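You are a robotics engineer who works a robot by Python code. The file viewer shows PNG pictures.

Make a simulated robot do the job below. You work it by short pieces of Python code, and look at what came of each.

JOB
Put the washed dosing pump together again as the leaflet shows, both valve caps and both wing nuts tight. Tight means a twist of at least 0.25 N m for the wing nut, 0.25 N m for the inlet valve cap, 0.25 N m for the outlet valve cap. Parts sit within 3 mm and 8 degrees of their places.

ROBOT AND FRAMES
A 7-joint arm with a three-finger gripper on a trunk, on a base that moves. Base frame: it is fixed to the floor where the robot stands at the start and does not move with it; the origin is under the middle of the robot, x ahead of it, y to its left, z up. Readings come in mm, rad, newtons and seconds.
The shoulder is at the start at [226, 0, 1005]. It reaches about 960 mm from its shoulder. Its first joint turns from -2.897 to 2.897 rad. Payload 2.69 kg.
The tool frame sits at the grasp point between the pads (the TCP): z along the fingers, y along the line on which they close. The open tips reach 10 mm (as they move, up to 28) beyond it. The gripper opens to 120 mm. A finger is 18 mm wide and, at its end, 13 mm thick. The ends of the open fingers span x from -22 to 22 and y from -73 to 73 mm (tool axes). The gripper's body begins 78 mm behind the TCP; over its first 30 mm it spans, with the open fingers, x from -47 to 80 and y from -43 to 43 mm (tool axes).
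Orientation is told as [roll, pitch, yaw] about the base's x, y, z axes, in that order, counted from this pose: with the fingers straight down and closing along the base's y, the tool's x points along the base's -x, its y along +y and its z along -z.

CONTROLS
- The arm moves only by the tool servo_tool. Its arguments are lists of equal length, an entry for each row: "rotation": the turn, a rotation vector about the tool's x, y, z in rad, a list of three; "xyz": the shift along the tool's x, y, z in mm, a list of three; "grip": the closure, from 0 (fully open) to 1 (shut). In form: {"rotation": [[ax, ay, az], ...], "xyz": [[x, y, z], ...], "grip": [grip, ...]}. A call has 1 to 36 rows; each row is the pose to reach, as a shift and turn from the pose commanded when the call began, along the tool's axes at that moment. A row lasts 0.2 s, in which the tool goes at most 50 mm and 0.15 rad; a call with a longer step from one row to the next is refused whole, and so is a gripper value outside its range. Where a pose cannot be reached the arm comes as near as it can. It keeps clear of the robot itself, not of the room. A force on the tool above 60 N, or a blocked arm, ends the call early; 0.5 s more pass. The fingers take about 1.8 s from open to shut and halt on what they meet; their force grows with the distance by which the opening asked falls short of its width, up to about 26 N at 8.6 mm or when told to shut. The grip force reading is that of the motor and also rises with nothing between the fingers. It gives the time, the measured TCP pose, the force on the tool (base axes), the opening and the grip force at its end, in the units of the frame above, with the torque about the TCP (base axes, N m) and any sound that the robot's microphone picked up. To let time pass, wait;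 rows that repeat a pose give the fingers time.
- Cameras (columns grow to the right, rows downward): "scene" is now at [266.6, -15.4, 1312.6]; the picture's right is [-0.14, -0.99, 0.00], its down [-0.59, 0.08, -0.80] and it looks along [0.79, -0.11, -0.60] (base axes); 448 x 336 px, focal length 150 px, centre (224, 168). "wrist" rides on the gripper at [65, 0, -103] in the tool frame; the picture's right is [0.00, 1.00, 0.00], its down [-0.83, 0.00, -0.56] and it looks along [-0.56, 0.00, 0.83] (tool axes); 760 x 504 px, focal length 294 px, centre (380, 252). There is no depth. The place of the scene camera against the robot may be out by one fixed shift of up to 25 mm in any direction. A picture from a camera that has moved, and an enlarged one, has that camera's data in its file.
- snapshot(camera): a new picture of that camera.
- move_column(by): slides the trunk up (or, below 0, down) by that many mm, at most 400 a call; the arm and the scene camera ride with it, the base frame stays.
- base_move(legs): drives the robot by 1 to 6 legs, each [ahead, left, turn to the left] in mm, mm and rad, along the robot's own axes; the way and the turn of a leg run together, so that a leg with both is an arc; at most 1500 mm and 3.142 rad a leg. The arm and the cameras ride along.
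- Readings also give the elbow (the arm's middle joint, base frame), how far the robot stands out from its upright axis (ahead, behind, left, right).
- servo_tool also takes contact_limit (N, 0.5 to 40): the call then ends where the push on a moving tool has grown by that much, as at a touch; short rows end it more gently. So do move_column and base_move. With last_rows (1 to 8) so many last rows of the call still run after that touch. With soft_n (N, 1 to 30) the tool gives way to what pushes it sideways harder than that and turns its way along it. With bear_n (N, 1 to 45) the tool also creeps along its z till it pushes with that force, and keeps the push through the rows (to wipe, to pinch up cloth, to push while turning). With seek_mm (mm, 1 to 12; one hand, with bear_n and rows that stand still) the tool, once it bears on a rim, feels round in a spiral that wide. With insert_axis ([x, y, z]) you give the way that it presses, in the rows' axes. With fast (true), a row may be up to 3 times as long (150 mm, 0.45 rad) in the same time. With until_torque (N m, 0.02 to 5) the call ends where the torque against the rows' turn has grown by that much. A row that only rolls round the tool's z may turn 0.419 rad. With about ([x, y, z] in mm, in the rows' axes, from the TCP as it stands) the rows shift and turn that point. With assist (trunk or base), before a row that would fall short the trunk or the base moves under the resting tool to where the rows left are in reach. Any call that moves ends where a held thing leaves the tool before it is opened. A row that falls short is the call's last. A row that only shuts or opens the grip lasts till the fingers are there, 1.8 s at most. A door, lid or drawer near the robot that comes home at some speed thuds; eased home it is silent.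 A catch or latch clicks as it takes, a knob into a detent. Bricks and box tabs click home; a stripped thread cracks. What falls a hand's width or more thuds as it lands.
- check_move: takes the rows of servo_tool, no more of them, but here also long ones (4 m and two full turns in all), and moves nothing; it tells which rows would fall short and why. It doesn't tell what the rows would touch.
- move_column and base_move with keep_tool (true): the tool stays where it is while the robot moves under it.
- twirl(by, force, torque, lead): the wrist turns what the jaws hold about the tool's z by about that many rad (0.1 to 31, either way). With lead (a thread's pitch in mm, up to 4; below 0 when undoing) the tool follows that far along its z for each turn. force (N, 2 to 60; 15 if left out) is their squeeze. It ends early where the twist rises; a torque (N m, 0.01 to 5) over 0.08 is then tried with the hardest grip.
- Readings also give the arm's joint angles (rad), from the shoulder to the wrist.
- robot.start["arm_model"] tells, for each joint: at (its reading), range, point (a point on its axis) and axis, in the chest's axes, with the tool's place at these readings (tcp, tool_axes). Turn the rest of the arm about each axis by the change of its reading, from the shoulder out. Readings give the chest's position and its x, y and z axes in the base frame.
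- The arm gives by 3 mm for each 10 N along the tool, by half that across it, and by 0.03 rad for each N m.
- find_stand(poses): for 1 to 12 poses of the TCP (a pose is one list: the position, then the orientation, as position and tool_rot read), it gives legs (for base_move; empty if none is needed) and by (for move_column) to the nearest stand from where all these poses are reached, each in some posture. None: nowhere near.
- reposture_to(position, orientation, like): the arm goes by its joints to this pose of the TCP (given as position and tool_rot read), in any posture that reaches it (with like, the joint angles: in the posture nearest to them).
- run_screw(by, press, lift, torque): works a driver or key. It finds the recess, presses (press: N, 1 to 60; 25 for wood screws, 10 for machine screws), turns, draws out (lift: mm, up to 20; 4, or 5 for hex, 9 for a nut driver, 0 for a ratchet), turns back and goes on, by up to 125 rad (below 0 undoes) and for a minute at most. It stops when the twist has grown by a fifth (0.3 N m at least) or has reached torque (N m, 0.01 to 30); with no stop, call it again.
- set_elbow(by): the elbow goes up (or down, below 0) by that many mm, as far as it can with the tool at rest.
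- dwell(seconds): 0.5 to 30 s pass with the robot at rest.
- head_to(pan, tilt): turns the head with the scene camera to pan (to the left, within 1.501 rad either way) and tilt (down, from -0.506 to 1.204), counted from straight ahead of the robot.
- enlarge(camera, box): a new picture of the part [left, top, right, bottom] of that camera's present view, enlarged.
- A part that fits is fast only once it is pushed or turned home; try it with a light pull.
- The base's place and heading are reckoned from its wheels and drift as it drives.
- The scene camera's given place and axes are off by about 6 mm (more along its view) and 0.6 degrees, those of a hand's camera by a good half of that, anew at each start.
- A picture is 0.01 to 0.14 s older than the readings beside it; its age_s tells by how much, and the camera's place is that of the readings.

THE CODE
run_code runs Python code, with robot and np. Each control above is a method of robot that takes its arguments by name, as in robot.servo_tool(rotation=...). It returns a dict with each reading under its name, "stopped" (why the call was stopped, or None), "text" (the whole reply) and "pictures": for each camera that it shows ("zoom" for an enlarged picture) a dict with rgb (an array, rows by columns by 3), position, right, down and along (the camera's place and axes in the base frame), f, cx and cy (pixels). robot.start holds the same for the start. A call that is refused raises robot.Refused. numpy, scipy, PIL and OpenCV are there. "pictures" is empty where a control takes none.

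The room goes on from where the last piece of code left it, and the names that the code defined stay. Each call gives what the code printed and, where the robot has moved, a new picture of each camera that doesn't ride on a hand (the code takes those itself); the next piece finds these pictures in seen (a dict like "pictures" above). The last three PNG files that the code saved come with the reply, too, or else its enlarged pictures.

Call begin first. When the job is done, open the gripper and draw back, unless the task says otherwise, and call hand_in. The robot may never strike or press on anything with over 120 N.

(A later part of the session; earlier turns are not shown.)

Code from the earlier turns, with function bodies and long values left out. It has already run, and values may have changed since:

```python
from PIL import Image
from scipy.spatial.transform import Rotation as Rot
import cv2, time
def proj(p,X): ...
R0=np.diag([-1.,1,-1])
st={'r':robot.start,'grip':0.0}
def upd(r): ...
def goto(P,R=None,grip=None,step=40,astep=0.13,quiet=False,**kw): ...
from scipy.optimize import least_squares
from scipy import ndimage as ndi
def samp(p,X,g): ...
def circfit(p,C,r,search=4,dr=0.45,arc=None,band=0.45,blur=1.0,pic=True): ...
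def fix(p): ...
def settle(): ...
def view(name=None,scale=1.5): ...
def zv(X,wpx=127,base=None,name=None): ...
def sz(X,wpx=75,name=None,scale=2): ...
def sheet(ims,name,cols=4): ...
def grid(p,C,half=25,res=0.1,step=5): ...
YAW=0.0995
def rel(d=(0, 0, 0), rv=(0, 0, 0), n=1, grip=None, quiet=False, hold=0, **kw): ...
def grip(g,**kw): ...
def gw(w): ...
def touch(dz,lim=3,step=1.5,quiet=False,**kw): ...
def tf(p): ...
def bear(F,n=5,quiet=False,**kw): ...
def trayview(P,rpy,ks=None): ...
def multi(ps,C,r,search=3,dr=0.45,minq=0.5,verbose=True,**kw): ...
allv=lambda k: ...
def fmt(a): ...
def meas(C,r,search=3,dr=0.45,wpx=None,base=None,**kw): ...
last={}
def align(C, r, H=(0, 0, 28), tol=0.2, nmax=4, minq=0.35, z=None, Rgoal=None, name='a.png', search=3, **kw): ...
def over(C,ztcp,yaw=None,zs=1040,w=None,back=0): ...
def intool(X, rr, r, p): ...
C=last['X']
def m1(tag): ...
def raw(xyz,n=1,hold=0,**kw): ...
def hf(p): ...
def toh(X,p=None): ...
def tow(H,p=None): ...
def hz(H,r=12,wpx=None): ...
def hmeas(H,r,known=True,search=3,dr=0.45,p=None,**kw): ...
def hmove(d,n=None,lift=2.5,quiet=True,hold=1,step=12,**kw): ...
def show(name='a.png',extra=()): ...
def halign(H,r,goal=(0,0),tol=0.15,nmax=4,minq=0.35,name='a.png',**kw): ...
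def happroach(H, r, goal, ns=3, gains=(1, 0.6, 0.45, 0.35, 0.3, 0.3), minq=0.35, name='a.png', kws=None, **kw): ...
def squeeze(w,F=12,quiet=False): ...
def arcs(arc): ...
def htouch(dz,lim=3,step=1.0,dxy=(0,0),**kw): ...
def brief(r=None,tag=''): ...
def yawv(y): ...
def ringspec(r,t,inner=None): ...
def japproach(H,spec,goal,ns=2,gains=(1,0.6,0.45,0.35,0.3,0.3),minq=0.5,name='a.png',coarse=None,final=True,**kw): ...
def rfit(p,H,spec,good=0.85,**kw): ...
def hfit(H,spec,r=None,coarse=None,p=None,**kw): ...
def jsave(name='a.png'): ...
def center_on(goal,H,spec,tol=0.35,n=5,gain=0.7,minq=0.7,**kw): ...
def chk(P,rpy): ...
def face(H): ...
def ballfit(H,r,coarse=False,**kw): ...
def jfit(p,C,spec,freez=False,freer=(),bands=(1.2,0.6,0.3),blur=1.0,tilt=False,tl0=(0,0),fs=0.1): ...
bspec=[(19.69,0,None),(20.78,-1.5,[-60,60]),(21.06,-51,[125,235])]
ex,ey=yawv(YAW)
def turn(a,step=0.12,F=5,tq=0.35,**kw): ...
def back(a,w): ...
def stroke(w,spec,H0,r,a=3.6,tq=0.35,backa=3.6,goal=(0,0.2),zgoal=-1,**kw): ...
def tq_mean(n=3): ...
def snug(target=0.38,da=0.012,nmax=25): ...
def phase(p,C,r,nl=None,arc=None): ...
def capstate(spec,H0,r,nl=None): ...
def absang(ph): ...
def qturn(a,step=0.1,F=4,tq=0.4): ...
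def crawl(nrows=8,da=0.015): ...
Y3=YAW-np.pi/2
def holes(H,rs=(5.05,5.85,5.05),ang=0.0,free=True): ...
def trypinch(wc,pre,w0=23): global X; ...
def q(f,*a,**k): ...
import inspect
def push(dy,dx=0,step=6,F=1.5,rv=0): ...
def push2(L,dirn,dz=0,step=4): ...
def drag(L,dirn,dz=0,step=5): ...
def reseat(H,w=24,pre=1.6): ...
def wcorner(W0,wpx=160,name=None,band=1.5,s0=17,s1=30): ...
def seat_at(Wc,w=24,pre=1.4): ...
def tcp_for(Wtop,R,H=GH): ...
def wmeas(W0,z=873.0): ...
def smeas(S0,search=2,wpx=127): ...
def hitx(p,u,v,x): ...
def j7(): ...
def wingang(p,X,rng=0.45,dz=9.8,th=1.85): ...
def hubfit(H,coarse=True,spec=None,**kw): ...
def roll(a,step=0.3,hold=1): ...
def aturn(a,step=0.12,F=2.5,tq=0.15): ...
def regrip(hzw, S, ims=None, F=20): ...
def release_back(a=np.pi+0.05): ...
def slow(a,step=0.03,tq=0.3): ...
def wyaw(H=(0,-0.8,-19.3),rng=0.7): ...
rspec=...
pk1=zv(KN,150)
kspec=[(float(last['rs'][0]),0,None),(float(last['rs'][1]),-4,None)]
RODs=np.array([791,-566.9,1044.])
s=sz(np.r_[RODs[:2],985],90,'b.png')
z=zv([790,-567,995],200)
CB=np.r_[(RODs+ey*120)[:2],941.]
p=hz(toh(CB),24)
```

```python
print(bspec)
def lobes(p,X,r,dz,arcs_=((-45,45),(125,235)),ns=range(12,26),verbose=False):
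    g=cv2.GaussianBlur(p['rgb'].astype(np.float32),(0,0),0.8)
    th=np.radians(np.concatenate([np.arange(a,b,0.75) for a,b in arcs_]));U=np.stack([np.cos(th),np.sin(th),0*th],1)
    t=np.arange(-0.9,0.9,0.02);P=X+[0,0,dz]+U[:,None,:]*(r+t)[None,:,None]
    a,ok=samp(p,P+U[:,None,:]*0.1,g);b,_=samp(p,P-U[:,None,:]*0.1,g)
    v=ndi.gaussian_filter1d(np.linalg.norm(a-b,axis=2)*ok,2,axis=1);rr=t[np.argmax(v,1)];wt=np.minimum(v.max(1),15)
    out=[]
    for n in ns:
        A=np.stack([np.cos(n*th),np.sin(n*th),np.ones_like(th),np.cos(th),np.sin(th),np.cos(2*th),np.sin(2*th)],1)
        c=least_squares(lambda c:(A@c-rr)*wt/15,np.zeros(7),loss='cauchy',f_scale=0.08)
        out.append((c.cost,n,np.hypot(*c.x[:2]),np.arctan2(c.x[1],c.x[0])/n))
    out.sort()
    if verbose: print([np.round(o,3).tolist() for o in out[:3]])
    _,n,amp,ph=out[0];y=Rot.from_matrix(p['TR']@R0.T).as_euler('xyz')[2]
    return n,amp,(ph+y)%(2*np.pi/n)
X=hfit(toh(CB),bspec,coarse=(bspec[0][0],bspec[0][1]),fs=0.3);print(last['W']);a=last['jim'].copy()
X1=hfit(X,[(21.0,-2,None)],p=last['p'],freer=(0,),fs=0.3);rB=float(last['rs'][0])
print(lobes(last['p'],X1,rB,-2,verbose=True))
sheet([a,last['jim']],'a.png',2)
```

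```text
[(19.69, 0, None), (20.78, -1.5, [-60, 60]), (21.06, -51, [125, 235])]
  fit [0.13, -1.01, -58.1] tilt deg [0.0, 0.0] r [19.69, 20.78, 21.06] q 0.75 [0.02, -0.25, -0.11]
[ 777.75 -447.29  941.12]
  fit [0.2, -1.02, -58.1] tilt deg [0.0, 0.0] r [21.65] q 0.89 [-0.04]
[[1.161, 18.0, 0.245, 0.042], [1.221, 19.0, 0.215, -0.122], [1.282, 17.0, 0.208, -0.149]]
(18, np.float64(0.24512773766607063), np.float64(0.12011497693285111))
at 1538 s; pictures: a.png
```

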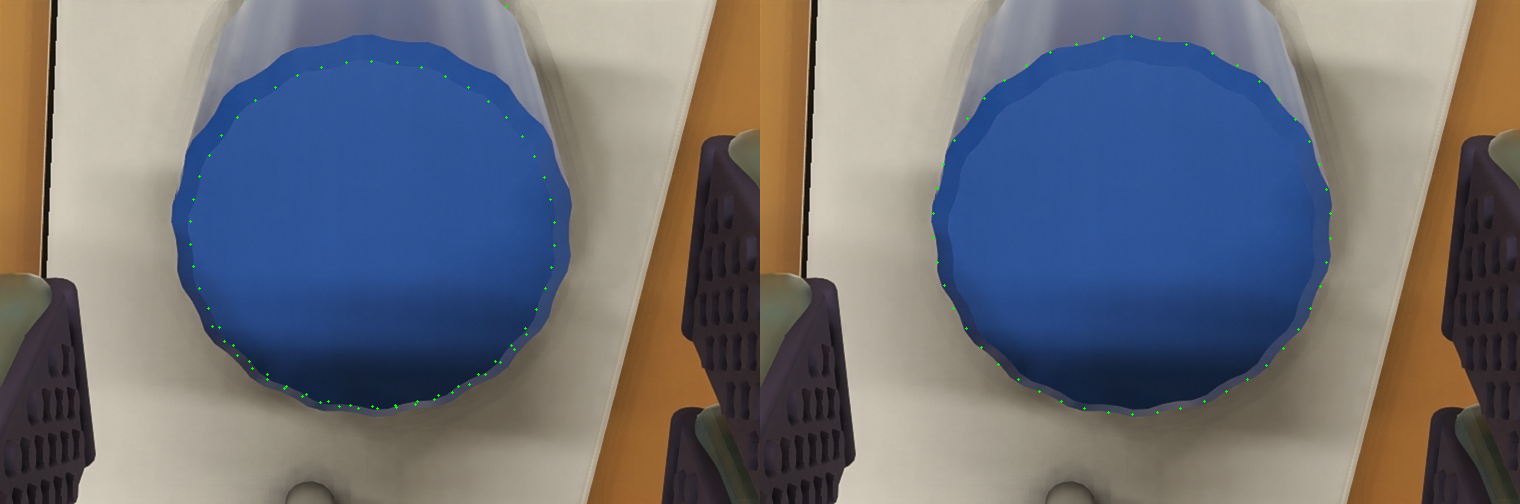

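```python
cspec=[(19.69,0,None),(rB,-2,[-50,50,125,235])]
def capphase(H,spec=None,r=None,dz=-2,n=18):
    X=q(hfit,H,spec or cspec,fs=0.3);o=lobes(last['p'],X,r or rB,dz,ns=[n]);return X,o[1],o[2]
hmove([X[0],X[1]-0.3,-25],lift=0,contact_limit=4)
X=hfit([0,0.3,-33.1],cspec,fs=0.3)
r=hmove([X[0],X[1]-0.3,-27],lift=0,step=5,contact_limit=4,quiet=False)
X=center_on([0,0.3],[0,0.3,-6.1],cspec,tol=0.5,n=3,fs=0.3,minq=0.5)
X,amp,ph0=capphase(X);print('before',round(amp,2),round(ph0,3))
grip(1.0,n=3)
X,amp,ph=capphase(X);print('gripped',round(amp,2),round(ph,3))
for i in range(8):
    a,r=slow(0.05,step=0.0125,tq=0.5)
    X,amp,ph=capphase(X);print('    amp',round(amp,2),'phase',round(ph,3))
    if r['stopped']: break
Image.fromarray(last['jim']).save('a.png')
```

```text
fit [0.53, 1.01, -33.1] tilt deg [0.0, 0.0] r [19.69, 21.65] q 0.91 [0.07, -0.05]
 t 1540.8 pos [777.6, -448.0, 947.8] rot [0.004, 0.006, -1.318] F [0.1, -0.6, 0.5] T [0.01, -0.01, -0.02] w 54.0 gf 0.1 
  fit [-0.73, 0.66, -6.1] tilt deg [0.0, 0.0] r [19.69, 21.65] q 0.89 [0.07, -0.13]
  fit [0.37, 0.38, -6.1] tilt deg [0.0, 0.0] r [19.69, 21.65] q 0.89 [0.05, -0.15]
before 0.25 0.119
 t 1542.9 pos [778.7, -447.1, 948.1] rot [0.005, 0.004, -1.317] F [0.3, 0.0, -0.8] T [-0.01, 0.02, 0.0] w 43.2 gf 25.1 
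    mean force: [-0.01, 0.38, 0.17]
gripped 0.25 0.118
yaw -1.355 da 0.038 Tz 0.4 F [-1.9, -0.2, -0.9] w 43.2 z 948.0  []
    amp 0.25 phase 0.099
yaw -1.401 da 0.046 Tz 0.44 F [0.5, -0.2, 0.0] w 43.2 z 948.2  []
    amp 0.25 phase 0.079
yaw -1.455 da 0.054 Tz 0.34 F [1.7, 3.2, 1.7] w 43.2 z 948.3  []
    amp 0.25 phase 0.05
yaw -1.502 da 0.047 Tz 0.45 F [-0.8, 1.5, 1.8] w 43.2 z 948.3  []
    amp 0.25 phase 0.019
yaw -1.549 da 0.047 Tz 0.51 F [0.9, 2.4, 0.5] w 43.2 z 948.4  []
    amp 0.25 phase 0.338
yaw -1.603 da 0.054 Tz 0.36 F [0.3, 0.3, 3.5] w 42.8 z 948.5  []
    amp 0.25 phase 0.316
yaw -1.651 da 0.048 Tz 0.51 F [1.2, 0.8, 2.2] w 42.8 z 948.5  []
    amp 0.25 phase 0.293
yaw -1.703 da 0.052 Tz 0.44 F [0.5, 0.3, 2.4] w 42.8 z 947.2  []
    amp 0.26 phase 0.268
at 1552 s; pictures: scene, a.png
```

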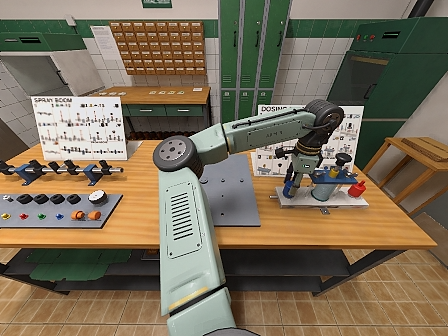

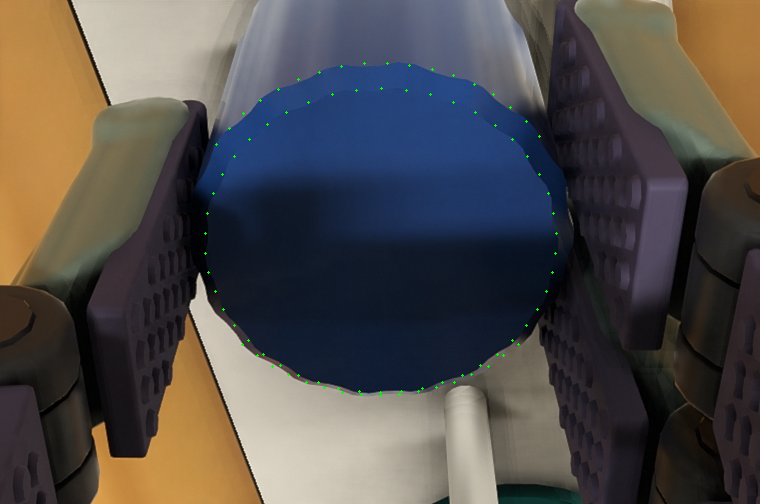

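```python
for i in range(4):
    r=upd(robot.dwell(seconds=0.5));X,amp,ph=capphase(X);print(r['time'],'Tz',r['wrist_torque'][2],round(ph,3))
grip(gw(54),n=2)
for i in range(4):
    X,amp,ph=capphase(X);print(st['r']['time'],round(amp,2),round(ph,4))
    if i<3: upd(robot.dwell(seconds=20))
```

```text
1552.2 Tz 0.32 0.262
1552.7 Tz 0.28 0.26
1553.2 Tz 0.22 0.261
1553.7 Tz 0.22 0.26
 t 1554.7 pos [777.7, -446.5, 948.6] rot [0.002, 0.007, -1.714] F [0.2, 0.0, -0.2] T [0.0, 0.0, 0.01] w 53.9 gf 0.0 
    mean force: [0.3, 0.03, 0.67]
1554.7 0.26 0.2622
1574.7 0.25 0.2627
1594.7 0.25 0.2623
1614.7 0.25 0.2623
at 1615 s; pictures: scene, 2489_zoom.png, 2491_zoom.png, 2493_zoom.png
```

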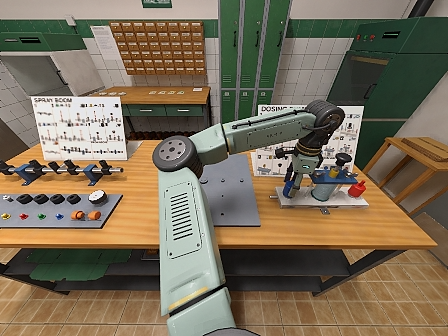

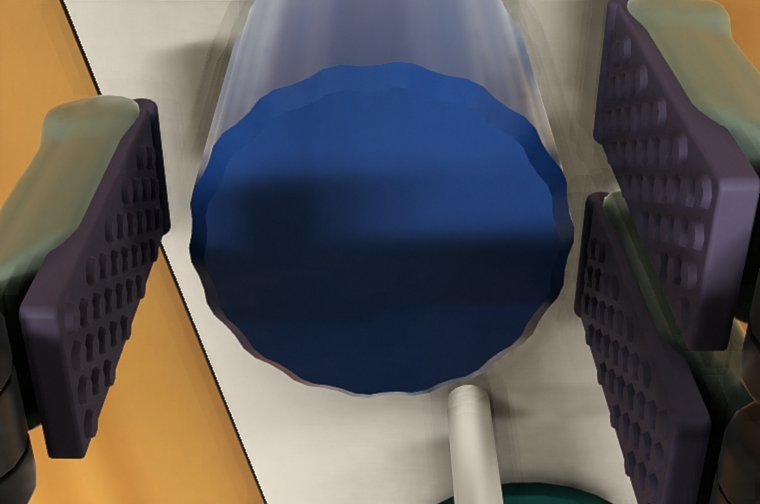

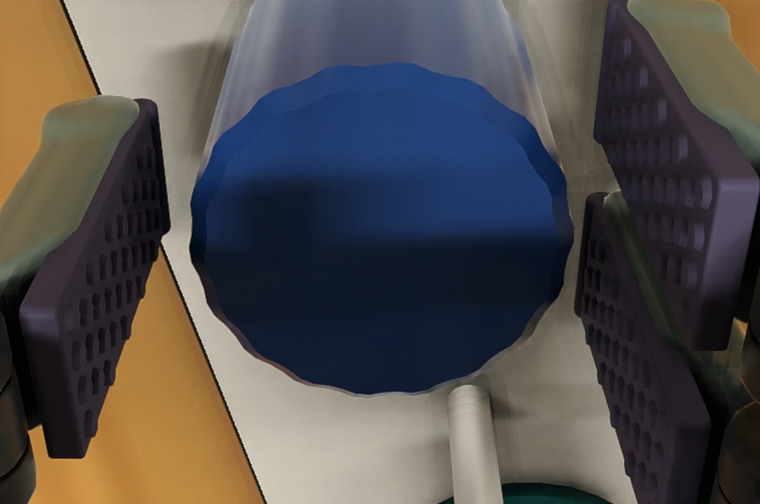

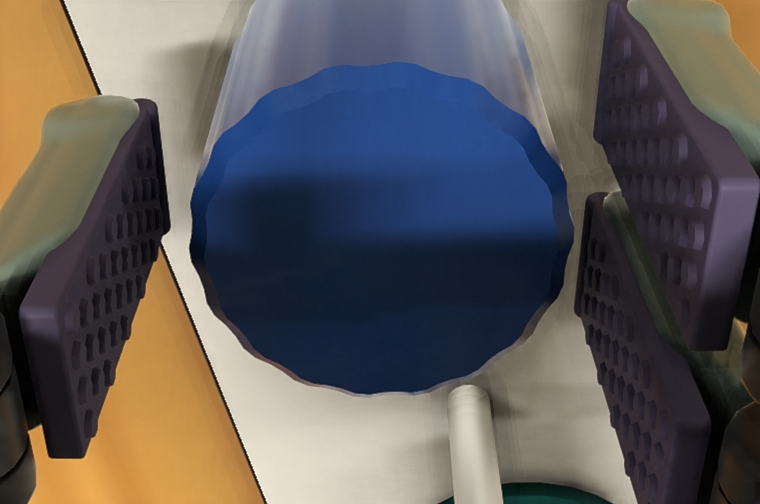

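```python
PER=2*np.pi/18
def dph(a,b): return (a-b+PER/2)%PER-PER/2
def capstroke(X,ph,nsteps=8,da=0.1,step=0.0125,**kw):
    tot=0
    for i in range(nsteps):
        n=int(np.ceil(da/step));t0=st['r']['time']
        r=upd(robot.servo_tool(rotation=[[0,0,da*(k+1)/n] for k in range(n)],xyz=[[0,0,0]]*n,grip=[st['grip']]*n,until_torque=0.7))
        X,amp,p2=capphase(X,**kw);d=dph(ph,p2);ph=p2;tot+=d
        print('yaw',r['tool_rot'][2],'dt',round(r['time']-t0,1),'Tz',r['wrist_torque'][2],'F',r['wrist_force'],'z',r['position'][2],'cap moved',round(d,3),'amp',round(amp,2),(r['stopped'] or '')[:40],[l for l in r['text'].split('\n') if 'heard' in l])
        if r['stopped']: break
    return X,ph,tot
roll(-0.62,step=0.15)
X=center_on([0,0.3],[0,0.3,-7],cspec,tol=0.5,n=3,fs=0.3,minq=0.5)
grip(1.0,n=3,quiet=True)
X,amp,ph=capphase(X)
X,ph,tb=capstroke(X,ph,nsteps=8)
print(tb)
for i in range(5):
    r=upd(robot.dwell(seconds=0.5));X,amp,p2=capphase(X);print(r['time'],'Tz',r['wrist_torque'][2],round(dph(ph,p2),3))
Image.fromarray(last['jim']).save('a.png')
```

```text
fit [0.94, 0.27, -7.0] tilt deg [0.0, 0.0] r [19.69, 21.65] q 0.82 [0.3, 0.06]
  fit [-0.15, -0.15, -7.0] tilt deg [0.0, 0.0] r [19.69, 21.65] q 0.9 [0.18, -0.02]
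yaw -1.181 dt 3.0 Tz 0.46 F [-4.5, 2.5, 0.7] z 947.1 cap moved 0.047 amp 0.24  []
yaw -1.272 dt 1.8 Tz 0.59 F [-3.3, 2.0, 3.5] z 947.1 cap moved 0.045 amp 0.25  []
yaw -1.381 dt 1.9 Tz 0.44 F [-0.9, 4.1, 2.6] z 947.3 cap moved 0.06 amp 0.25  []
yaw -1.47 dt 1.8 Tz 0.67 F [-2.2, 5.9, 2.0] z 947.6 cap moved 0.055 amp 0.25  []
yaw -1.579 dt 1.8 Tz 0.6 F [-2.1, 2.9, 2.0] z 947.0 cap moved 0.037 amp 0.25  []
yaw -1.673 dt 1.7 Tz 0.79 F [0.2, -0.5, 3.1] z 947.1 cap moved 0.054 amp 0.25  []
yaw -1.781 dt 1.8 Tz 0.42 F [0.0, -0.4, 1.5] z 948.0 cap moved 0.045 amp 0.24  []
yaw -1.877 dt 1.8 Tz 0.56 F [-2.5, -0.6, 3.2] z 948.0 cap moved 0.036 amp 0.25  []
0.3787651567656572
1634.2 Tz 0.43 0.006
1634.7 Tz 0.38 0.008
1635.2 Tz 0.24 0.011
1635.7 Tz 0.25 0.01
1636.2 Tz 0.21 0.01
at 1636 s; pictures: scene, a.png
```

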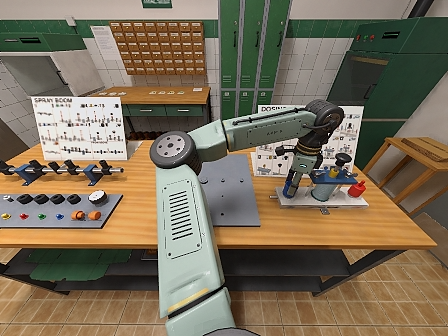

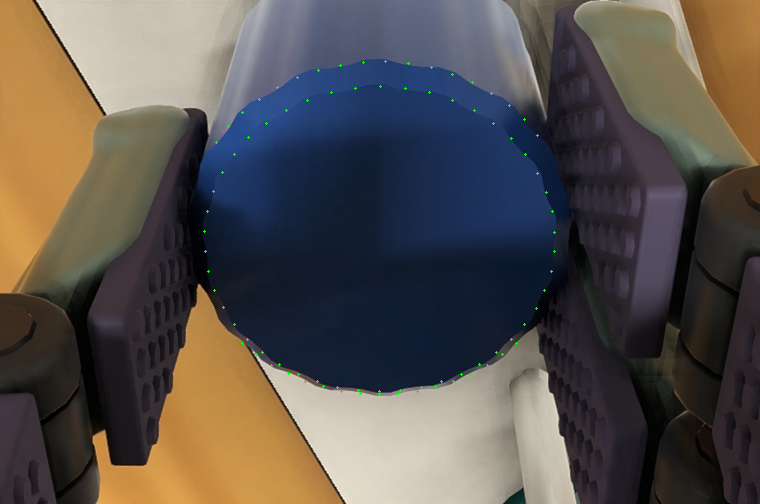

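```python
grip(gw(54),n=2,quiet=True)
roll(-0.6,step=0.15)
X=center_on([0,0.3],[0,0.3,-6.3],cspec,tol=0.5,n=3,fs=0.3,minq=0.5)
grip(1.0,n=3,quiet=True)
X,amp,ph=capphase(X);cum=0
def rate_test(da,nrows,reps):
    global X,ph,cum
    for i in range(reps):
        r=upd(robot.servo_tool(rotation=[[0,0,da*(k+1)] for k in range(nrows)],xyz=[[0,0,0]]*nrows,grip=[st['grip']]*nrows))
        X,amp,p2=capphase(X);cum+=dph(ph,p2);ph=p2
        print('t',r['time'],'da/row',da,'yaw',r['tool_rot'][2],'Tz',r['wrist_torque'][2],'F',r['wrist_force'],'cap',round(cum,4),[l for l in r['text'].split('\n') if 'heard' in l])
rate_test(0.001,8,10)
rate_test(0.003,8,5)
rate_test(0.0,8,5)
```

```text
fit [-0.59, -0.35, -6.3] tilt deg [0.0, 0.0] r [19.69, 21.65] q 0.88 [0.15, -0.08]
  fit [-0.43, 0.17, -6.3] tilt deg [0.0, 0.0] r [19.69, 21.65] q 0.85 [0.02, -0.19]
t 1642.0 da/row 0.001 yaw -1.298 Tz 0.26 F [0.5, -0.3, 2.3] cap 0.0013 []
t 1643.7 da/row 0.001 yaw -1.307 Tz 0.35 F [-0.6, 0.1, 2.8] cap 0.0062 []
t 1645.5 da/row 0.001 yaw -1.309 Tz 0.4 F [0.5, 0.8, 1.8] cap 0.0077 []
t 1647.1 da/row 0.001 yaw -1.317 Tz 0.3 F [0.2, 0.9, 2.7] cap 0.0138 []
t 1649.0 da/row 0.001 yaw -1.328 Tz 0.47 F [-0.1, -0.1, 2.3] cap 0.0214 []
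t 1650.6 da/row 0.001 yaw -1.336 Tz 0.3 F [0.6, -0.2, 2.6] cap 0.0268 []
t 1652.3 da/row 0.001 yaw -1.343 Tz 0.28 F [-0.3, 0.0, 1.3] cap 0.0328 []
t 1654.0 da/row 0.001 yaw -1.351 Tz 0.31 F [0.4, -0.4, 2.3] cap 0.0393 []
t 1655.7 da/row 0.001 yaw -1.359 Tz 0.32 F [0.8, 0.2, 2.5] cap 0.0451 []
t 1657.4 da/row 0.001 yaw -1.369 Tz 0.34 F [0.0, -0.3, 2.1] cap 0.0528 []
t 1659.2 da/row 0.003 yaw -1.387 Tz 0.41 F [0.9, 0.1, 2.7] cap 0.0657 []
t 1660.9 da/row 0.003 yaw -1.408 Tz 0.38 F [0.3, -0.1, 2.6] cap 0.081 []
t 1662.9 da/row 0.003 yaw -1.433 Tz 0.41 F [1.0, 0.8, 2.2] cap 0.0972 []
t 1664.5 da/row 0.003 yaw -1.461 Tz 0.46 F [0.5, -0.1, 2.7] cap 0.1138 []
t 1666.2 da/row 0.003 yaw -1.48 Tz 0.42 F [0.3, 0.4, 2.7] cap 0.1263 []
t 1667.9 da/row 0.0 yaw -1.49 Tz 0.32 F [0.5, 0.6, 2.9] cap 0.1352 []
t 1669.6 da/row 0.0 yaw -1.489 Tz 0.3 F [0.9, 0.4, 2.9] cap 0.1347 []
t 1671.3 da/row 0.0 yaw -1.489 Tz 0.26 F [1.1, 0.0, 2.9] cap 0.1346 []
t 1673.0 da/row 0.0 yaw -1.491 Tz 0.26 F [1.6, 0.2, 2.7] cap 0.133 []
t 1674.7 da/row 0.0 yaw -1.491 Tz 0.2 F [1.2, 0.2, 3.0] cap 0.1335 []
at 1675 s; pictures: scene, 2570_zoom.png, 2572_zoom.png, 2574_zoom.png
```

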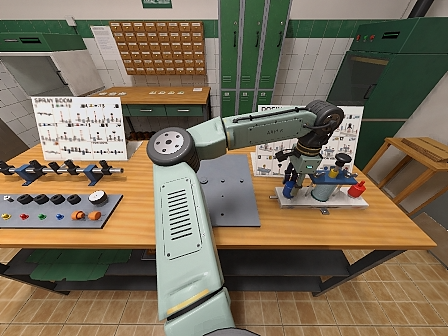

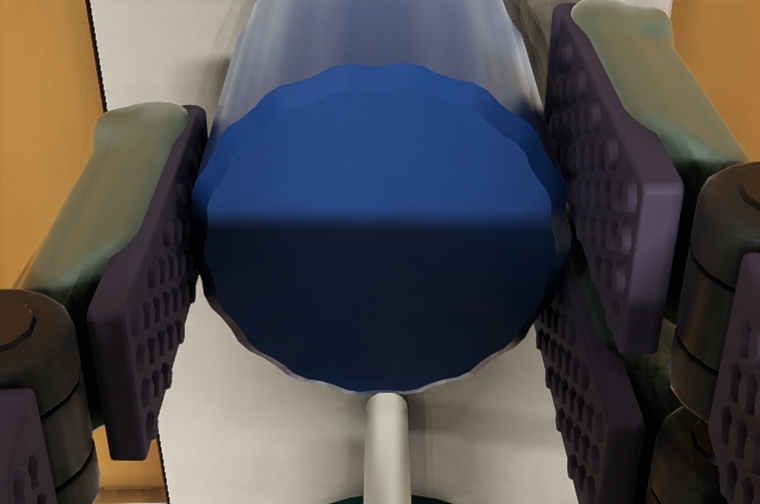

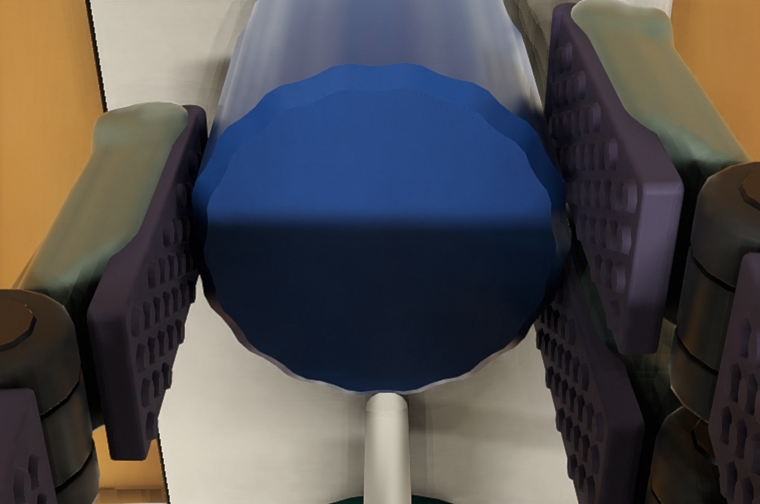

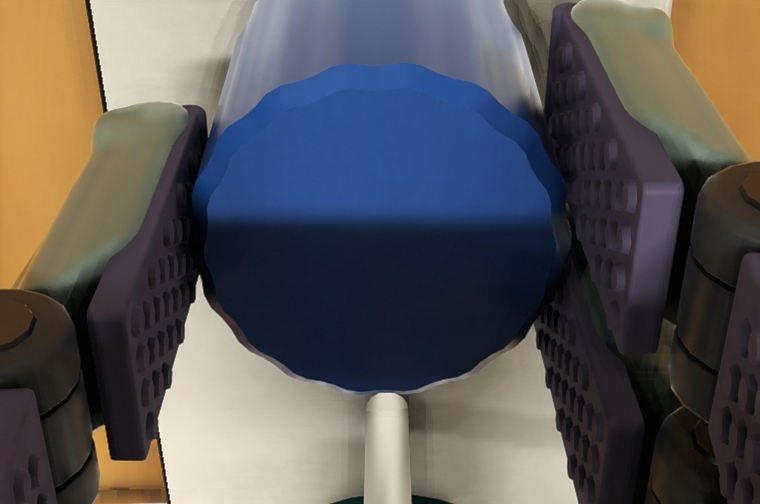

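```python
S1524=s;print(type(s), None if s is None else (s['rgb'].shape,s['position']))
grip(gw(54),n=2,quiet=True)
hmove([0,0,90],lift=0,step=20)
goto([760,-380,1050],[0,0,-0.5],quiet=True)
goto([720,-200,1050],[0,0,YAW],quiet=True);settle()
print([l for l in st['r']['text'].split('\n') if 'chest pos' in l or 'trunk' in l])
S2=sz(np.r_[RODs[:2],985],90,'a.png');print(S2['position'])
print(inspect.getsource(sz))
```

```text
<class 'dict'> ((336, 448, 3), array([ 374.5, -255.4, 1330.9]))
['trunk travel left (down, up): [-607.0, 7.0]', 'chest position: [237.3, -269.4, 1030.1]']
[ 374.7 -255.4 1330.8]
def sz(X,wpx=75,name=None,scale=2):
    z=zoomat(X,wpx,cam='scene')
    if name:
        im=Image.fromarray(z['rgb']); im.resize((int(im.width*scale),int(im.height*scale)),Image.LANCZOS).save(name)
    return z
at 1681 s; pictures: scene, a.png
```

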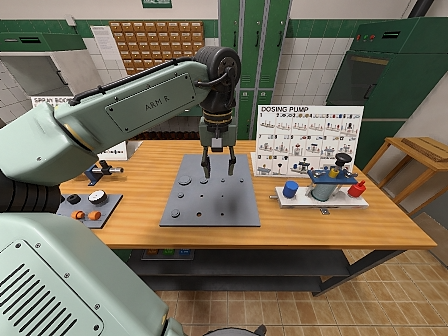

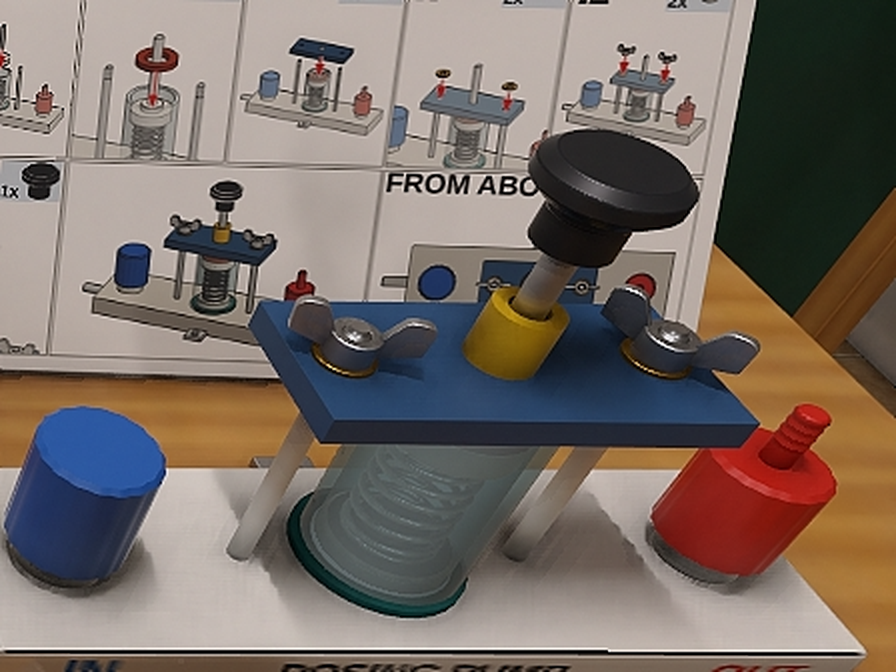

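```python
def chrom(z,kind):
    a=z['rgb'].astype(np.float32);r,g,b=a[...,0],a[...,1],a[...,2];s_=r+g+b+15
    if kind=='b': v=(b-r)/s_;return np.clip((v+0.02)/0.2,0,1)
    if kind=='r': v=(r-2.2*g+0.5*b)/s_;return np.clip((v+0.05)/0.2,0,1)
    if kind=='y': v=(g+r-3.2*b)/s_;return np.clip((v-0.1)/0.3,0,1)
def cen(z,kind,box):
    m=chrom(z,kind)[box[1]:box[3],box[0]:box[2]];m=np.where(ndi.binary_dilation(ndi.binary_opening(m>0.5,iterations=3),iterations=3),m,0)
    yy,xx=np.mgrid[box[1]:box[3],box[0]:box[2]];return np.array([(m*xx).sum()/m.sum(),(m*yy).sum()/m.sum(),m.sum()])
for kind,box in (('b',(0,195,95,300)),('y',(225,135,295,196)),('r',(318,228,430,298))):
    a=cen(S1524,kind,box);b=cen(S2,kind,box);print(kind,np.round(a,2),np.round(b,2),np.round(b-a,2))
CBt=np.array([778,-447.3,941.])
print('px per mm down',proj(S2,CBt-[0,0,1])-proj(S2,CBt), 'frame shift',proj(S2,CBt)-proj(S1524,CBt))
# static patches for the frame shift
for nm,box in (('stud foot',(105,255,140,290)),('plate corner',(118,145,150,190)),('base corner',(405,305,447,335)),('leaflet',(20,125,115,175))):
    A=cv2.cvtColor(S1524['rgb'],cv2.COLOR_RGB2GRAY).astype(np.float32);B=cv2.cvtColor(S2['rgb'],cv2.COLOR_RGB2GRAY).astype(np.float32)
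    T=B[box[1]:box[3],box[0]:box[2]];Wm=np.float32([[1,0,box[0]+5],[0,1,box[1]]])
    try:
        cc,Wm=cv2.findTransformECC(T,A,Wm,cv2.MOTION_TRANSLATION,(3,100,1e-6),None,3);print(nm,round(cc,3),round(box[0]-Wm[0,2],2),round(box[1]-Wm[1,2],2))
    except Exception as e: print(nm,'fail')
```

```text
b [  45.76  245.59 4872.52] [  40.72  245.21 4853.87] [ -5.04  -0.38 -18.65]
y [ 261.05  167.85 1466.47] [ 256.3   167.34 1484.3 ] [-4.75 -0.51 17.83]
r [ 375.26  254.01 4011.21] [ 370.62  253.9  4007.51] [-4.64 -0.11 -3.7 ]
px per mm down [-0.38  0.97] frame shift [-4.9  -0.06]
stud foot 0.988 -4.69 -0.1
plate corner 0.99 -4.8 -0.1
base corner 0.989 -4.55 0.01
leaflet 0.997 -4.79 -0.19
at 1681 s; pictures: none, as the robot has not moved
```

```python
def to_cap(C,yaw,spec,ztop,via):
    goto([via[0],via[1],1045],[0,0,yaw],quiet=True,grip=gw(54))
    goto([C[0],C[1],1010],[0,0,yaw],step=20,quiet=True);settle()
    X=hfit(toh(C),spec,fs=0.3,coarse=(spec[0][0],spec[0][1]))
    r=hmove([X[0],X[1]-0.3,X[2]+33],lift=0,step=5,contact_limit=4)
    X=hfit([0,0.3,-33],spec,fs=0.3)
    r=hmove([X[0],X[1]-0.3,-33-ztop],lift=0,step=5,contact_limit=4,quiet=False)
    return center_on([0,0.3],[0,0.3,ztop],spec,tol=0.5,n=3,fs=0.3,minq=0.5)
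def capstroke2(X,nsteps=9,da=0.1,step=0.0125,**kw):
    grip(1.0,n=3,quiet=True)
    X,amp,ph=capphase(X,**kw);ds=[];ts=[];stop=False;low=0
    for i in range(nsteps):
        n=int(np.ceil(da/step))
        r=upd(robot.servo_tool(rotation=[[0,0,da*(k+1)/n] for k in range(n)],xyz=[[0,0,0]]*n,grip=[st['grip']]*n))
        X,amp,p2=capphase(X,**kw);d=dph(ph,p2);ph=p2;ds.append(round(d,3));ts.append(r['wrist_torque'][2])
        h=[l for l in r['text'].split('\n') if 'heard' in l]
        if h or r['stopped']: print('!!',h,r['stopped']);stop=True;break
        low=low+1 if d<0.008 else 0
        if low>=2: stop=True;break
    rel_=[upd(robot.dwell(seconds=0.5))['wrist_torque'][2] for i in range(4)]
    print('cap',ds,'sum',round(sum(ds),3),'\n   Tz',ts,'mean',round(np.mean(ts),2),'rest',rel_,'F',r['wrist_force'],'z',r['position'][2])
    grip(gw(54),n=2,quiet=True)
    return X,sum(ds),stop,(i+1)*da
X=to_cap(CBt,Y3+0.42,cspec,-6.3,[745,-410])
TB=0
for k in range(4):
    X,d,stop,used=capstroke2(X);TB+=d
    roll(-used,step=0.15)
    if stop: break
    X=q(center_on,[0,0.3],[0,0.3,-6.3],cspec,tol=0.5,n=2,fs=0.3,minq=0.5)
print(TB)
Image.fromarray(last['jim']).save('a.png')
```

```text
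fit [-0.09, 1.24, -68.6] tilt deg [0.0, 0.0] r [19.69, 21.65] q 0.97 [0.11, 0.1]
  fit [-0.24, -0.51, -33.0] tilt deg [0.0, 0.0] r [19.69, 21.65] q 0.87 [0.08, 0.01]
 t 1688.3 pos [778.3, -445.6, 947.7] rot [-0.002, -0.002, -1.049] F [0.8, 0.7, 0.5] T [-0.01, 0.0, -0.03] w 53.9 gf 0.1 
  fit [0.27, 0.23, -6.3] tilt deg [0.0, 0.0] r [19.69, 21.65] q 0.89 [0.08, -0.1]
cap [np.float64(0.019), np.float64(0.034), np.float64(-0.002), np.float64(-0.002)] sum 0.049 
   Tz [0.56, 0.67, 0.68, 0.35] mean 0.57 rest [0.23, 0.28, 0.26, 0.27] F [1.8, 0.7, 3.4] z 948.0
0.049
at 1701 s; pictures: scene, a.png
```

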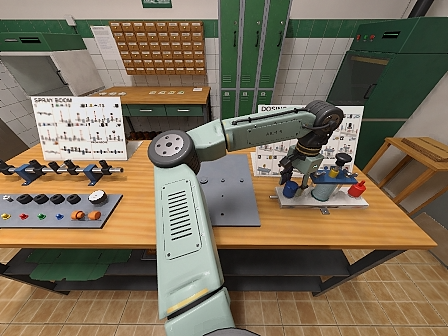

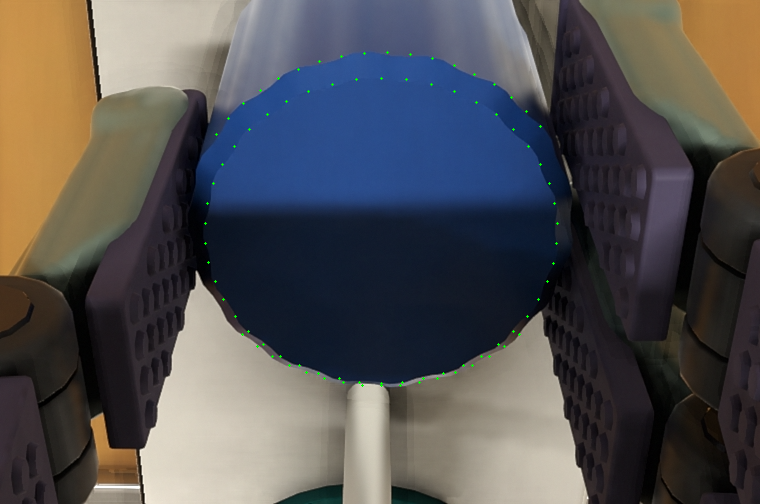

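```python
X=q(center_on,[0,0.3],[0,0.3,-6.3],cspec,tol=0.5,n=2,fs=0.3,minq=0.5)
X,amp,pha=capphase(X)
X,d,stop,used=capstroke2(X,nsteps=4)
X,amp,phb=capphase(X);print('net',round(dph(pha,phb),4),'phase',round(phb,4));PHB=phb
roll(-used,step=0.15)
hmove([0,0,95],lift=0,step=20,quiet=False)
CR=np.r_[(RODs-ey*120)[:2],941.]
print(CR,rspec)
goto([700,-440,1060],[0,0,-0.3],quiet=True)
goto([690,-680,1060],[0,0,0.8],quiet=True)
chk([CR[0],CR[1],1030],[0,0,YAW+1.4])
goto([CR[0],CR[1],1040],[0,0,YAW+1.4],step=20);settle();print(j7())
view('a.png')
p=hz(toh(CR-[0,0,10]),26);Image.fromarray(p['rgb']).save('b.png')
```

```text
cap [np.float64(0.007), np.float64(-0.001)] sum 0.006 
   Tz [0.57, 0.59] mean 0.58 rest [0.61, 0.59, 0.55, 0.54] F [-0.7, 5.3, 0.4] z 945.9
net 0.002 phase 0.0535
 t 1711.8 pos [778.9, -448.7, 1042.2] rot [-0.002, 0.001, -1.049] F [-0.3, 0.1, 0.1] T [0.01, 0.01, -0.04] w 53.4 gf 0.0 
[ 802.92 -686.31  941.  ] [(3.78, 0, None)]
every row is in reach
 t 1717.5 pos [805.9, -686.4, 1039.5] rot [0.0, -0.004, 1.5] F [0.5, -0.3, -0.1] T [0.02, 0.0, -0.01] w 53.4 gf 0.1 
-2.679
at 1718 s; pictures: scene, a.png, b.png
```

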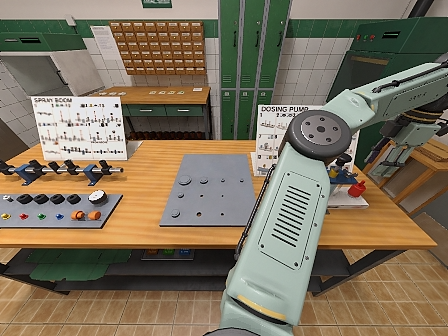

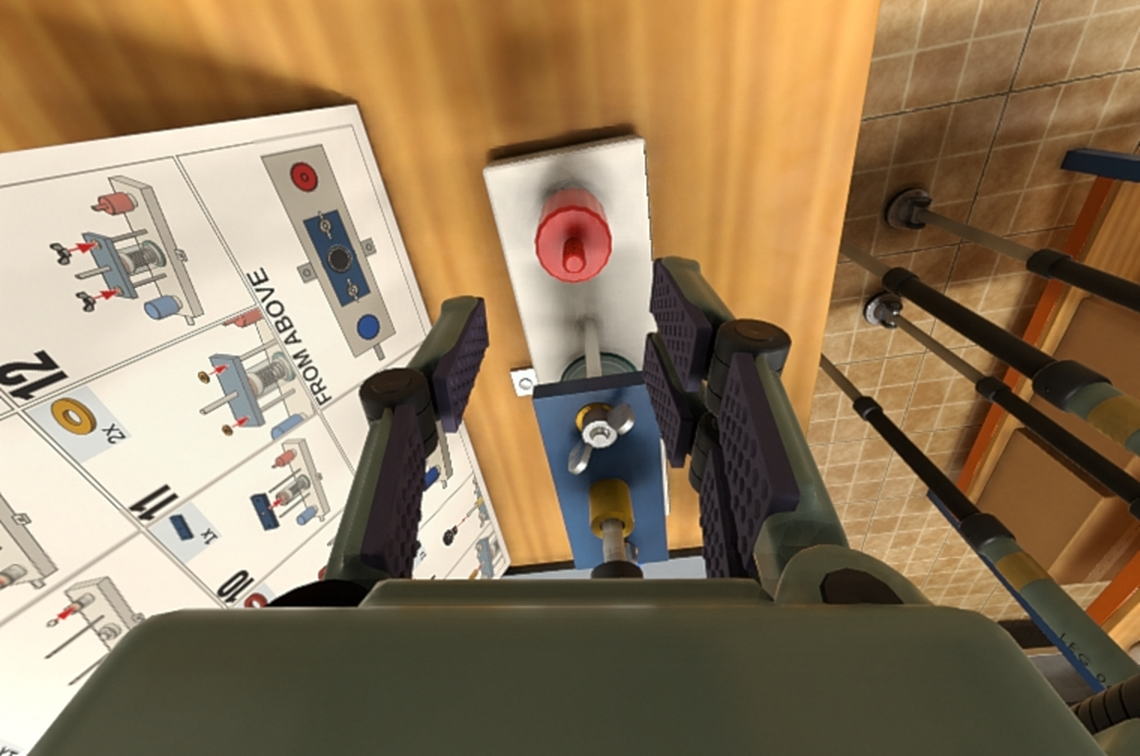

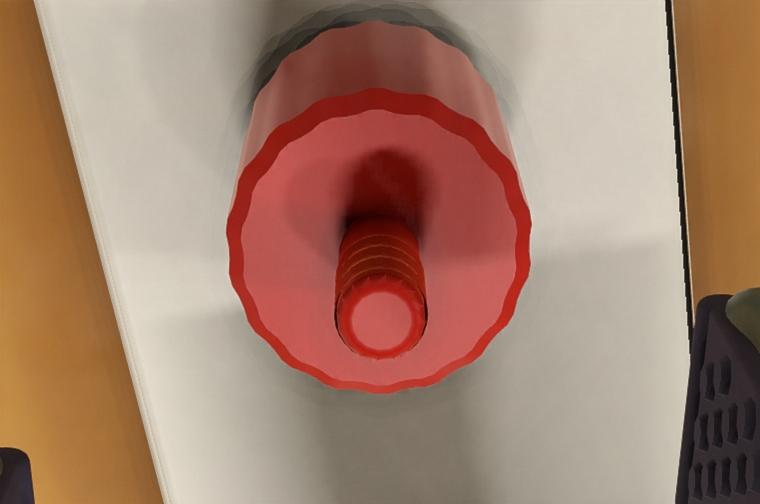

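```python
H=toh(np.r_[CR[:2],931.]);p=hz(H,26)
C=circfit(p,H,19.7,search=4,dr=0.8,pic=False);print(C[:3])
X=hfit(C[0],[(19.69,0,None),(21.65,-2,None)],p=p,fs=0.3,freez=True);print(last['W']);a=last['jim'].copy()
CRt=last['W'].copy()
print(lobes(p,X,21.65,-2,verbose=True))
goto([CRt[0],CRt[1],1000],[0,0,1.62],step=15);settle();print(j7())
X=hfit(toh(CRt),[(19.69,0,None),(21.65,-2,None)],fs=0.3,freez=True);print(last['W'])
sheet([a,last['jim']],'a.png',2)
```

```text
Traceback (most recent call last):
  File "code210", line 2, in <module>
    C=circfit(p,H,19.7,search=4,dr=0.8,pic=False);print(C[:3])
  File "code15", line 16, in circfit
    im,ok=samp(p,X,g); im=cv2.GaussianBlur(im,(0,0),0.7)
          ~~~~^^^^^^^
  File "code15", line 3, in samp
    uv=projN(p,X)-PIXOFF
       ~~~~~^^^^^
  File "code12", line 11, in projN
    d=np.asarray(X,float)-p['position'];z=d@p['along']
                                          ~^~~~~~~~~~~
ValueError: matmul: Input operand 1 does not have enough dimensions (has 0, gufunc core with signature (n?,k),(k,m?)->(n?,m?) requires 1)
at 1718 s; pictures: 2635_zoom.png
```

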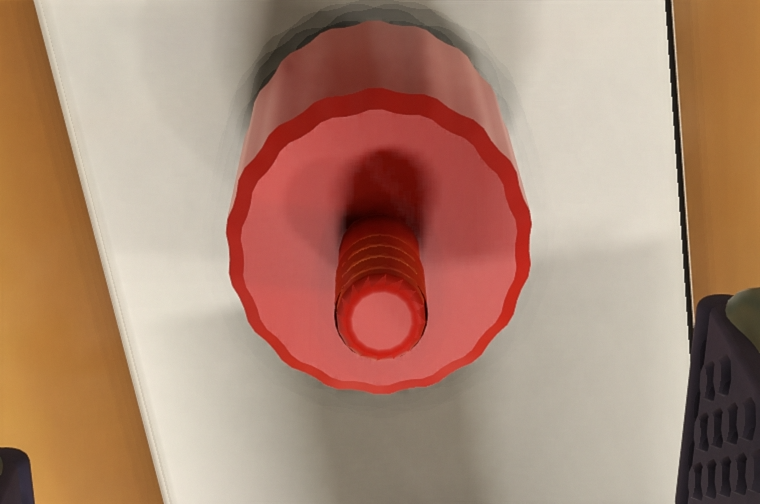

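```python
CRED=np.array(CR,float).copy()
lp=last['p'];CR=R0.T@np.array([lp['right'],lp['down'],lp['along']]).T
CR2=pk1['TR'].T@np.array([pk1['right'],pk1['down'],pk1['along']]).T
np.set_printoptions(precision=4);print(CR,np.abs(CR-CR2).max());np.set_printoptions(precision=2)
H=toh(np.r_[CRED[:2],931.]);p=hz(H,26)
C=circfit(p,H,19.7,search=4,dr=0.8,pic=False);print(C[:3])
X=hfit(C[0],[(19.69,0,None),(21.65,-2,None)],p=p,fs=0.3,freez=True);print(last['W']);a=last['jim'].copy()
CRt=last['W'].copy()
print(lobes(p,X,21.65,-2,verbose=True))
if np.linalg.norm(CRt[:2]-CRED[:2])<5:
    goto([CRt[0],CRt[1],1000],[0,0,1.62],step=15);settle();print(j7())
    X=hfit(toh(CRt),[(19.69,0,None),(21.65,-2,None)],fs=0.3,freez=True);print(last['W'])
sheet([a,last['jim']],'a.png',2)
```

```text
[[ 0.0039 -0.8313 -0.5558]
 [ 1.      0.0004  0.0064]
 [-0.0051 -0.5558  0.8313]] 1.9984014443252818e-15
(array([  -0.77,    3.  , -108.79]), np.float64(18.86183375436334), np.float64(0.4791666666666667))
  fit [1.94, 3.12, -117.54] tilt deg [0.0, 0.0] r [19.69, 21.65] q 0.68 [-0.04, 0.12]
[ 802.7  -682.99  922.78]
[[0.816, 18.0, 0.06, -0.133], [0.824, 20.0, 0.036, -0.139], [0.826, 24.0, 0.025, 0.02]]
(18, np.float64(0.060454191889755836), np.float64(0.3167951568423945))
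 t 1719.0 pos [802.4, -683.6, 999.6] rot [0.001, -0.004, 1.622] F [-0.3, 0.1, 0.2] T [0.04, 0.01, -0.01] w 53.4 gf 0.0 
-2.852
  fit [-0.46, -0.23, -75.08] tilt deg [0.0, 0.0] r [19.69, 21.65] q 0.71 [-0.03, 0.03]
[ 802.31 -683.08  924.26]
at 1719 s; pictures: scene, a.png
```

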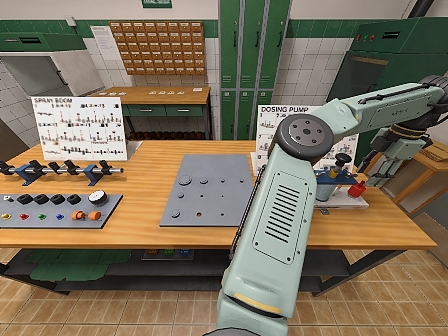

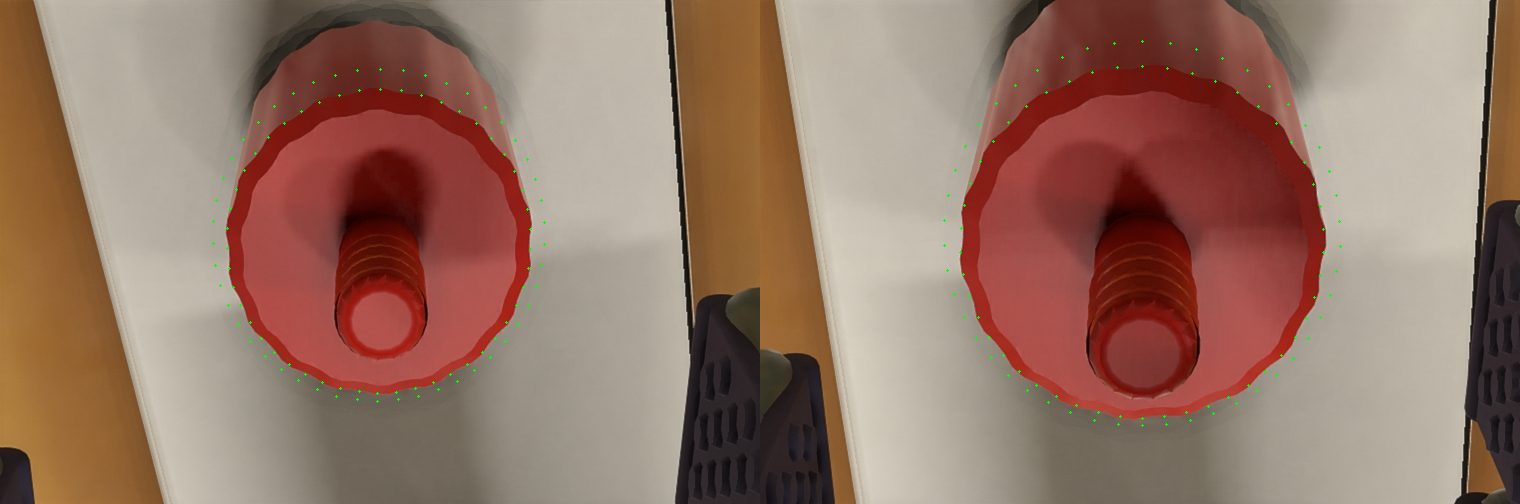

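```python
H=toh(np.r_[CRED[:2],934.]);p=hz(H,24)
X=hfit(H,[(16.9,0,[60,300]),(18.8,-2,None)],p=p,fs=0.3,freer=(0,1));print(last['W']);a=last['jim'].copy()
r0,rR=[float(v) for v in last['rs']]
print(lobes(p,X,rR,-2,verbose=True,arcs_=((20,160),(200,340))))
dspec=[(r0,0,[110,250]),(rR,-2,[25,60,120,240,300,335])]
grip(gw(48),n=2,quiet=True)
r=hmove([X[0],X[1]-0.3,X[2]+35],lift=0,step=5,contact_limit=4)
X=hfit([0,0.3,-35],dspec,fs=0.3);print(last['W'],last['rs'])
r=hmove([X[0],X[1]-0.3,-27],lift=0,step=5,contact_limit=4,quiet=False)
X=center_on([0,0.3],[0,0.3,-8],dspec,tol=0.5,n=3,fs=0.3,minq=0.5)
print(lobes(last['p'],X,rR,-2,verbose=True,arcs_=((120,240),)))
sheet([a,last['jim']],'a.png',2)
```

```text
fit [-3.27, -0.21, -65.39] tilt deg [0.0, 0.0] r [16.89, 18.84] q 0.99 [-0.01, -0.0]
[ 802.45 -685.92  933.94]
[[0.11, 18.0, 0.216, -0.092], [1.429, 16.0, 0.147, 0.096], [1.492, 14.0, 0.137, 0.106]]
(18, np.float64(0.21634970802322775), np.float64(0.13326838900779325))
  fit [-0.2, -0.52, -35.0] tilt deg [0.0, 0.0] r [16.89, 18.84] q 0.99 [-0.04, -0.0]
[ 802.74 -685.89  934.4 ] [16.89 18.84]
 t 1723.6 pos [802.4, -687.6, 942.1] rot [0.001, -0.004, 1.622] F [0.6, -0.8, 0.1] T [0.0, 0.0, 0.02] w 47.5 gf 0.1 
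  fit [0.93, 0.69, -8.0] tilt deg [0.0, 0.0] r [16.89, 18.84] q 0.94 [-0.04, -0.03]
  fit [-0.17, 0.81, -8.0] tilt deg [0.0, 0.0] r [16.89, 18.84] q 0.91 [-0.03, -0.03]
  fit [-0.36, 0.18, -8.0] tilt deg [0.0, 0.0] r [16.89, 18.84] q 0.94 [-0.04, -0.07]
[[0.103, 18.0, 0.221, -0.091], [0.313, 19.0, 0.199, 0.084], [0.359, 17.0, 0.192, 0.09]]
(18, np.float64(0.22065736818075332), np.float64(0.1352784047009803))
at 1725 s; pictures: scene, a.png
```

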